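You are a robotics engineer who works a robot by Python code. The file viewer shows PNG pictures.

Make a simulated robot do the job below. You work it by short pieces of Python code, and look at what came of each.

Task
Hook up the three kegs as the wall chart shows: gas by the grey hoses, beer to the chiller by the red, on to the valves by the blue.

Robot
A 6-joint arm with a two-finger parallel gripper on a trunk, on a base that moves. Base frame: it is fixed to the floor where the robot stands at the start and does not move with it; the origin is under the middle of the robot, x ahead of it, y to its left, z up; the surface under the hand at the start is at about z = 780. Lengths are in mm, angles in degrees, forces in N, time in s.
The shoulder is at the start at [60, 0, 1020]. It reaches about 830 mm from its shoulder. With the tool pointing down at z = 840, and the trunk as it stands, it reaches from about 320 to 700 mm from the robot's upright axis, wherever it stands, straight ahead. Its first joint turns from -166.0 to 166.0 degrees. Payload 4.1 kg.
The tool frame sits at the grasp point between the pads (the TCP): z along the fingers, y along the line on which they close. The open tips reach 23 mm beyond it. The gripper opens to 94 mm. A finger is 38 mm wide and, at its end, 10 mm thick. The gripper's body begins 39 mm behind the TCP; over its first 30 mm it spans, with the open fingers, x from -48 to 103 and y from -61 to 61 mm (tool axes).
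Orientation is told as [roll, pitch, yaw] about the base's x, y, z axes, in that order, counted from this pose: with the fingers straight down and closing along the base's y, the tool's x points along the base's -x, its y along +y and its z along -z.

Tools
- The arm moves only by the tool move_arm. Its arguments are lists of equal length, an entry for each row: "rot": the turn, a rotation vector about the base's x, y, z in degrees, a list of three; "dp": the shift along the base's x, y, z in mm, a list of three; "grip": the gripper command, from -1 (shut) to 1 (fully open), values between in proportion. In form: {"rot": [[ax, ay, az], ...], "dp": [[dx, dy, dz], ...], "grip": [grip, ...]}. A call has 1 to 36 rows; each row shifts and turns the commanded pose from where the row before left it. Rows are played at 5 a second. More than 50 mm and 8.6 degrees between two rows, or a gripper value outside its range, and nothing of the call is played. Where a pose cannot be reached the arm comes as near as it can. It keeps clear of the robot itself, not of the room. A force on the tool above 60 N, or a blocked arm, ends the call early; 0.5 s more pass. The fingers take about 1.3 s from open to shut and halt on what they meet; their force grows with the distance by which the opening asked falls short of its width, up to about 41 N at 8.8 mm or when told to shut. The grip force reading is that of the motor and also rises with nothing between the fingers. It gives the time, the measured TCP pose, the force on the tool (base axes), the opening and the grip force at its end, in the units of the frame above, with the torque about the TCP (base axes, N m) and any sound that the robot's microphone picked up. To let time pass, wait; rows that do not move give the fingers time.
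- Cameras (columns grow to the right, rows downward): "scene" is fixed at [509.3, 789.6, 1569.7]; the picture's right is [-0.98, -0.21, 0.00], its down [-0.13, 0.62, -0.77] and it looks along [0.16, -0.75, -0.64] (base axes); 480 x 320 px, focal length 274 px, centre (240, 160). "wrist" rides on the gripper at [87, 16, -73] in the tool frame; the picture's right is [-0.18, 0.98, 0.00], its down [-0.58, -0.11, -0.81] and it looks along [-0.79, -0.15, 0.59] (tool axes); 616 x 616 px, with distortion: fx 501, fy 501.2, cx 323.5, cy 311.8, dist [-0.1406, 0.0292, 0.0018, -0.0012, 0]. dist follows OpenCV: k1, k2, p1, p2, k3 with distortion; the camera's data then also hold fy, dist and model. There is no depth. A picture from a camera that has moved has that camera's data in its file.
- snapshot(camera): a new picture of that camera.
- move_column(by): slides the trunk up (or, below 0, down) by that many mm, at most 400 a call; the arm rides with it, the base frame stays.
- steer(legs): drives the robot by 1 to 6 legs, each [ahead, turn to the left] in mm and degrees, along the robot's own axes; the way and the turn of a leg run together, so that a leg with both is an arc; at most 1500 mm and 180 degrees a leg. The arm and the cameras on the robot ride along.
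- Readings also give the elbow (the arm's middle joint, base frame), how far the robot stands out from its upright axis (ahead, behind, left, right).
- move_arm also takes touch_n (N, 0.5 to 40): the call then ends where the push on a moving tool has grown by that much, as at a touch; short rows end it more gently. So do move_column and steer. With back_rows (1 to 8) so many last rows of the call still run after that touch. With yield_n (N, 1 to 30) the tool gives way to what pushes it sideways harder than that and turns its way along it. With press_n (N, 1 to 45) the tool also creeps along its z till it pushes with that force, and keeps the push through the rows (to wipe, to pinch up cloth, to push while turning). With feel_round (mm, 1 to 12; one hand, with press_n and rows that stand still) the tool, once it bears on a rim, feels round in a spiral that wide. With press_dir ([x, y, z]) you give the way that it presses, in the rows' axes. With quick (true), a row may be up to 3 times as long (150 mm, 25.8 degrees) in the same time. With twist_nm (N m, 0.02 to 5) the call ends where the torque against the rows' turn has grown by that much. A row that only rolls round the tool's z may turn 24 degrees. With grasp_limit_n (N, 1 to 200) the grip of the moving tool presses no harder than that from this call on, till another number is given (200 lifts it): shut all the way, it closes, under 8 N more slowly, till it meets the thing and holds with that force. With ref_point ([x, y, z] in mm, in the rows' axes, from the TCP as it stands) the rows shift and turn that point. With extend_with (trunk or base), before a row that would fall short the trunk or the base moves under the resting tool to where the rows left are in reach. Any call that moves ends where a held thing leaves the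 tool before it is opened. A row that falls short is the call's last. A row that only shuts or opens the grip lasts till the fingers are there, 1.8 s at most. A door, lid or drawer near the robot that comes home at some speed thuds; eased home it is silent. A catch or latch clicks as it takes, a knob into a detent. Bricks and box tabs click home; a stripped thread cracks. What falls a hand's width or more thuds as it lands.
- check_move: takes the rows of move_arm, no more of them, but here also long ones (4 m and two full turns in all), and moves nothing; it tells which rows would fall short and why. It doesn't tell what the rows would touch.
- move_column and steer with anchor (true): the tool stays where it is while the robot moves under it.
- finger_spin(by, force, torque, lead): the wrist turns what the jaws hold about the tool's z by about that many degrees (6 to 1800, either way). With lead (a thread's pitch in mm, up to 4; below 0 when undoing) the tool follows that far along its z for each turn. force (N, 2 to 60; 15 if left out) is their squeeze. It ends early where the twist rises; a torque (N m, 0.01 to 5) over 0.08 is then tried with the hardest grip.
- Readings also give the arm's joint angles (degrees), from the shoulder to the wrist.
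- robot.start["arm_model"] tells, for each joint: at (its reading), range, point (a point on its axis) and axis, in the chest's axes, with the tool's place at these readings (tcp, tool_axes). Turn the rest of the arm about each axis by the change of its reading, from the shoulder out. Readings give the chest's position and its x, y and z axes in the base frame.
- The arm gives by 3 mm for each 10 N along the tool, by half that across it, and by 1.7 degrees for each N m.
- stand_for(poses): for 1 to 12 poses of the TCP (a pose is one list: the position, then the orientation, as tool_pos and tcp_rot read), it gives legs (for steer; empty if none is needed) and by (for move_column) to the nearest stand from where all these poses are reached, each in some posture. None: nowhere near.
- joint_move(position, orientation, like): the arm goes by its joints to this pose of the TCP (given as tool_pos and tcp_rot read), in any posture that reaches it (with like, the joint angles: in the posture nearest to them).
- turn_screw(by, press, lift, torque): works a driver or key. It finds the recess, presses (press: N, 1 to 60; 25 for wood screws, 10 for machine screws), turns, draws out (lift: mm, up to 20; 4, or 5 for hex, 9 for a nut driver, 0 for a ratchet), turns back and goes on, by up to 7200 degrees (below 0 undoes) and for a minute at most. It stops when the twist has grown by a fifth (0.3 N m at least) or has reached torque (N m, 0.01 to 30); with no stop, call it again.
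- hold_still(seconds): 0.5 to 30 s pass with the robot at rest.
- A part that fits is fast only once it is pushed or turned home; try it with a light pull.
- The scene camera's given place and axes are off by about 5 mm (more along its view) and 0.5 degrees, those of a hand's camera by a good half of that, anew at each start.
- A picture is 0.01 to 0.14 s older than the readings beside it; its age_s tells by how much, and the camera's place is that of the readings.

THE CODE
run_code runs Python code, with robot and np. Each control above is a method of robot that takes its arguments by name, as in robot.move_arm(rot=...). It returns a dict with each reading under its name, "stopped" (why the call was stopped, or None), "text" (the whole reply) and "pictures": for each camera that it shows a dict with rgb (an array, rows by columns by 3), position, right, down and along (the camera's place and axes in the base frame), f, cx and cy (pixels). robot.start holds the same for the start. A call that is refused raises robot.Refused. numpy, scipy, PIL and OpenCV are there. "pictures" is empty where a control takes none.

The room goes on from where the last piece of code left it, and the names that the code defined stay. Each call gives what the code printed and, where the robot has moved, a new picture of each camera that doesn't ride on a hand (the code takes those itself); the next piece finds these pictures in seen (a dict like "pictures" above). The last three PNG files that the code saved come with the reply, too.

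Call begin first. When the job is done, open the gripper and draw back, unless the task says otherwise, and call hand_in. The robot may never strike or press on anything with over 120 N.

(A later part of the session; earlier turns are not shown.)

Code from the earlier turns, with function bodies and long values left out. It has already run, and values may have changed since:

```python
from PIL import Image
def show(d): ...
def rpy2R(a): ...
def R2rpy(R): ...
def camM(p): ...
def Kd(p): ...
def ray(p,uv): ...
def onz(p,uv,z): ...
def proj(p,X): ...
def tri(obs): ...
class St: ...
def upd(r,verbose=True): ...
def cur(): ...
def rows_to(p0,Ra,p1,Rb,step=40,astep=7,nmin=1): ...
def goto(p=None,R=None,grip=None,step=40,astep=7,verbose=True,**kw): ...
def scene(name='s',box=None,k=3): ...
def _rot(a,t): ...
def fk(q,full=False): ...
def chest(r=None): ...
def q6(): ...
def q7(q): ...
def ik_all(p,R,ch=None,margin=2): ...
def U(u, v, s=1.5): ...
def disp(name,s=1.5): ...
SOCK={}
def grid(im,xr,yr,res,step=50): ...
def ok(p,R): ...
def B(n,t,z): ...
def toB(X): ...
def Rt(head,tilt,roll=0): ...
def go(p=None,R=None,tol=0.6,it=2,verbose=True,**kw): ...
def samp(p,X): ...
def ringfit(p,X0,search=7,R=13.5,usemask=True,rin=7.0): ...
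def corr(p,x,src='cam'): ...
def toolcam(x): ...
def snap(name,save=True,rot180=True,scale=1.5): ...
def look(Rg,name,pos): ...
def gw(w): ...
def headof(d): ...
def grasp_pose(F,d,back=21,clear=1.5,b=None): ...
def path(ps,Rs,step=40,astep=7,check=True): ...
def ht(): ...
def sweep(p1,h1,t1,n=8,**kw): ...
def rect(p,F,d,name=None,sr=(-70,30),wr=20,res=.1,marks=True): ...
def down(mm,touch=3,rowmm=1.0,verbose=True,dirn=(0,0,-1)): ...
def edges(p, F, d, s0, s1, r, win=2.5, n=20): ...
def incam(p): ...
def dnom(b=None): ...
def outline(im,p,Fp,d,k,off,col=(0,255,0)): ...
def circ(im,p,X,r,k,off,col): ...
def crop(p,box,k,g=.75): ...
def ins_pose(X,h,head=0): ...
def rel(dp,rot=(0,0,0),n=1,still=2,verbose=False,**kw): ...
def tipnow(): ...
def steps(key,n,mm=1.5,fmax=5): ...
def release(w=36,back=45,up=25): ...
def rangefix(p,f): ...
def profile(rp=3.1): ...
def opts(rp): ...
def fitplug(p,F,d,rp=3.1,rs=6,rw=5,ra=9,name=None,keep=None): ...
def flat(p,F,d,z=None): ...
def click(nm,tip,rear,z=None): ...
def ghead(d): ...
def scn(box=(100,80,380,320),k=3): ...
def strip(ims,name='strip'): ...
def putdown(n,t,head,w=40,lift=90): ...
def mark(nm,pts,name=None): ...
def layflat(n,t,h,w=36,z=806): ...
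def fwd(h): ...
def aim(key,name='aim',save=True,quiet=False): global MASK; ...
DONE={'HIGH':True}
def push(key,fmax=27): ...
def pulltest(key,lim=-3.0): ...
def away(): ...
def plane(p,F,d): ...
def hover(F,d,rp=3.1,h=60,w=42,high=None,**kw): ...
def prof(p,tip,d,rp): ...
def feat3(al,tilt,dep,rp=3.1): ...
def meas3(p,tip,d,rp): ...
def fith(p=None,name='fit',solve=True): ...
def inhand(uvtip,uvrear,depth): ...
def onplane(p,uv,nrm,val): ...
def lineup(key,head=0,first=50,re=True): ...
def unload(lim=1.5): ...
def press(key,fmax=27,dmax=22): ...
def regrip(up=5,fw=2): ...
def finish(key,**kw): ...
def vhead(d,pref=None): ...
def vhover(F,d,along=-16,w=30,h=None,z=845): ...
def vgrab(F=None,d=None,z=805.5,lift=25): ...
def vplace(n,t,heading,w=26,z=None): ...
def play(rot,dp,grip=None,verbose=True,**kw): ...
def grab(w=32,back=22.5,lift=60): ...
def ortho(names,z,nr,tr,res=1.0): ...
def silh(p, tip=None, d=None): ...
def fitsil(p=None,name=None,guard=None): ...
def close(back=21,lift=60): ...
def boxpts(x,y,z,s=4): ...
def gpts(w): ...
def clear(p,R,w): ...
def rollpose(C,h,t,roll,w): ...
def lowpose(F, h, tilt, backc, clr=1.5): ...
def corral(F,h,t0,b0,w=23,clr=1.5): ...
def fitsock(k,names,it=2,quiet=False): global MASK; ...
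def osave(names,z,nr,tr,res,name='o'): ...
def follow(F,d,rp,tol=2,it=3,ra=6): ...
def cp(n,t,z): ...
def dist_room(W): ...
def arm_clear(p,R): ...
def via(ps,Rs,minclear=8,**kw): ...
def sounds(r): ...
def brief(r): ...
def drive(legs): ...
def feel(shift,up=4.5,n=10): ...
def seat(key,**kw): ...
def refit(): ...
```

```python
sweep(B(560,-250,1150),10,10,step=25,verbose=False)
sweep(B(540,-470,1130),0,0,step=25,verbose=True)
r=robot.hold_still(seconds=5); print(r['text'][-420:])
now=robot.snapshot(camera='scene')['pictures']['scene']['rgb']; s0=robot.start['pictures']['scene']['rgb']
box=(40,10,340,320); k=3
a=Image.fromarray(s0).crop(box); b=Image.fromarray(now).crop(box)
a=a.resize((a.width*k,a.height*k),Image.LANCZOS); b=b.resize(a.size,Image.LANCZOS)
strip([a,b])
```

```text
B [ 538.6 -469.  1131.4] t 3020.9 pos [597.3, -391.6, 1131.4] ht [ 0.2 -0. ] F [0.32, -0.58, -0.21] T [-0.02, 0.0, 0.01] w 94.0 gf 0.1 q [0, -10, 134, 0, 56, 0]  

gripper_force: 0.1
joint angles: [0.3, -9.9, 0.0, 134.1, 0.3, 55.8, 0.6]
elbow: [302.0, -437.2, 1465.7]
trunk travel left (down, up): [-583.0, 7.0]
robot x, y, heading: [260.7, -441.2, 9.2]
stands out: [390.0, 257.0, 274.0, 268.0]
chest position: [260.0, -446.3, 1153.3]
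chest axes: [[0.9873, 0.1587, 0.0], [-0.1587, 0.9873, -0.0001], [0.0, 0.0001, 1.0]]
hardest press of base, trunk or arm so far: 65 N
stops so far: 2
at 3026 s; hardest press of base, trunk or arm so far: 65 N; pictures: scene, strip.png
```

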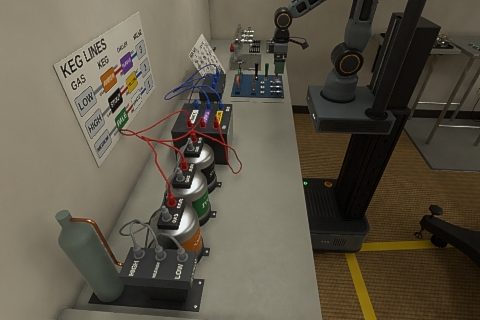

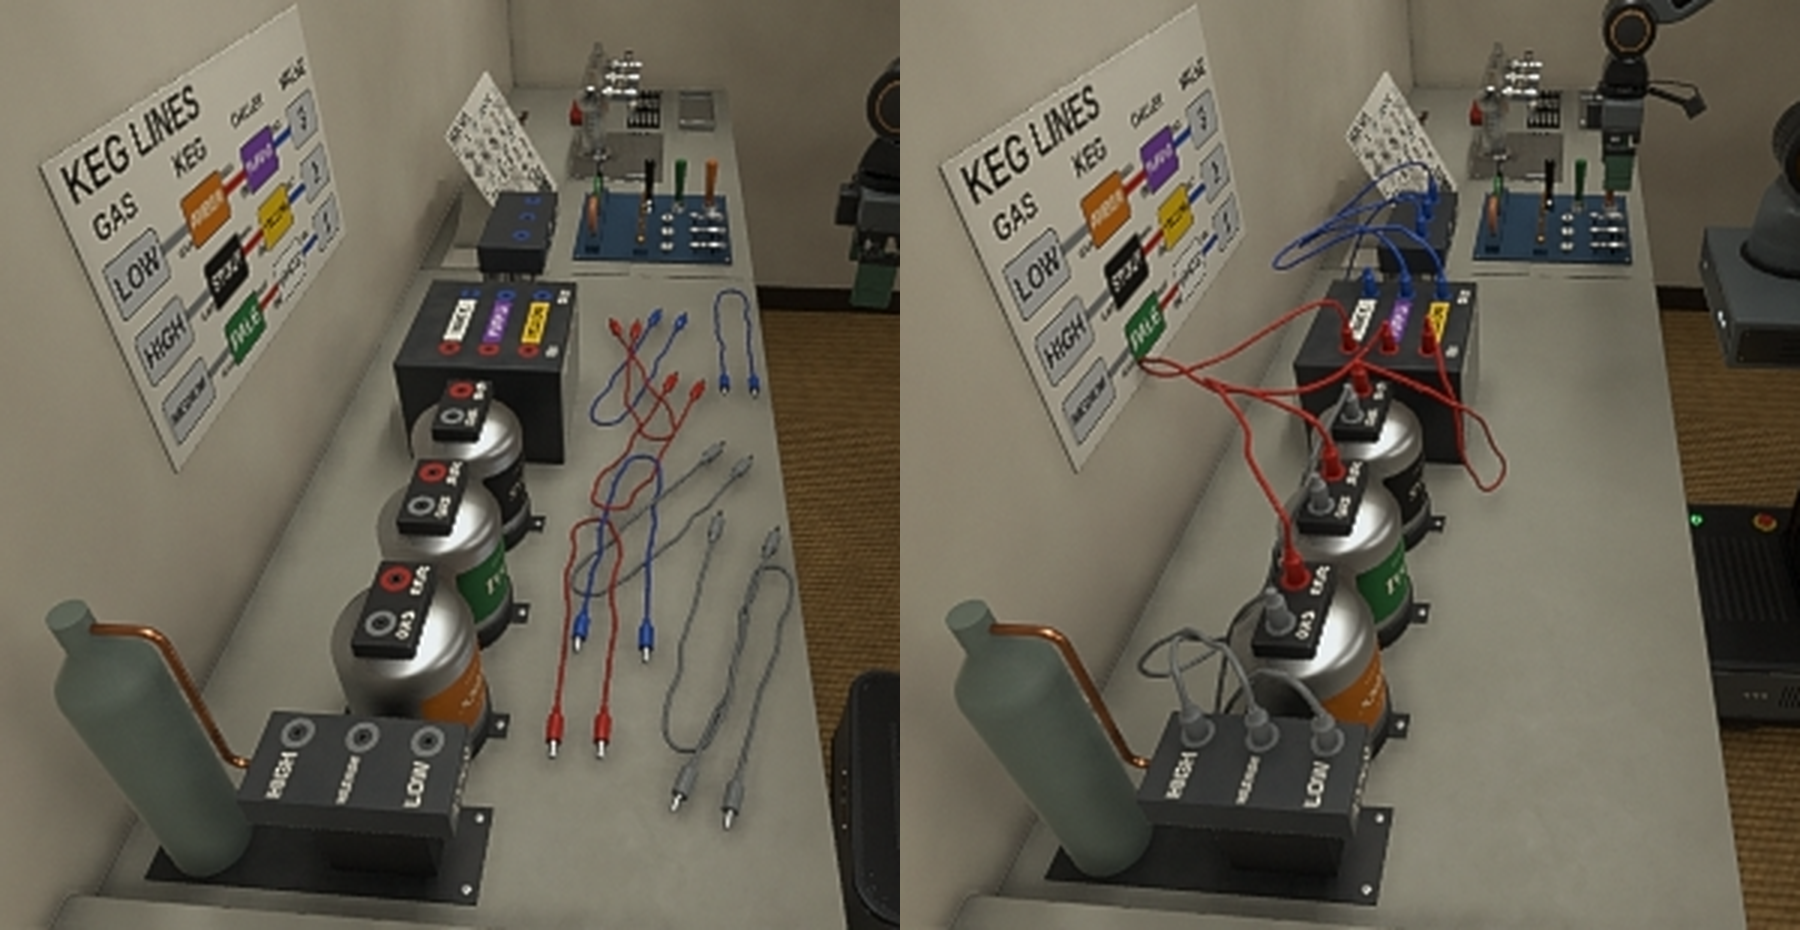

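Request:
hand_in()

```text
Handed in.
```

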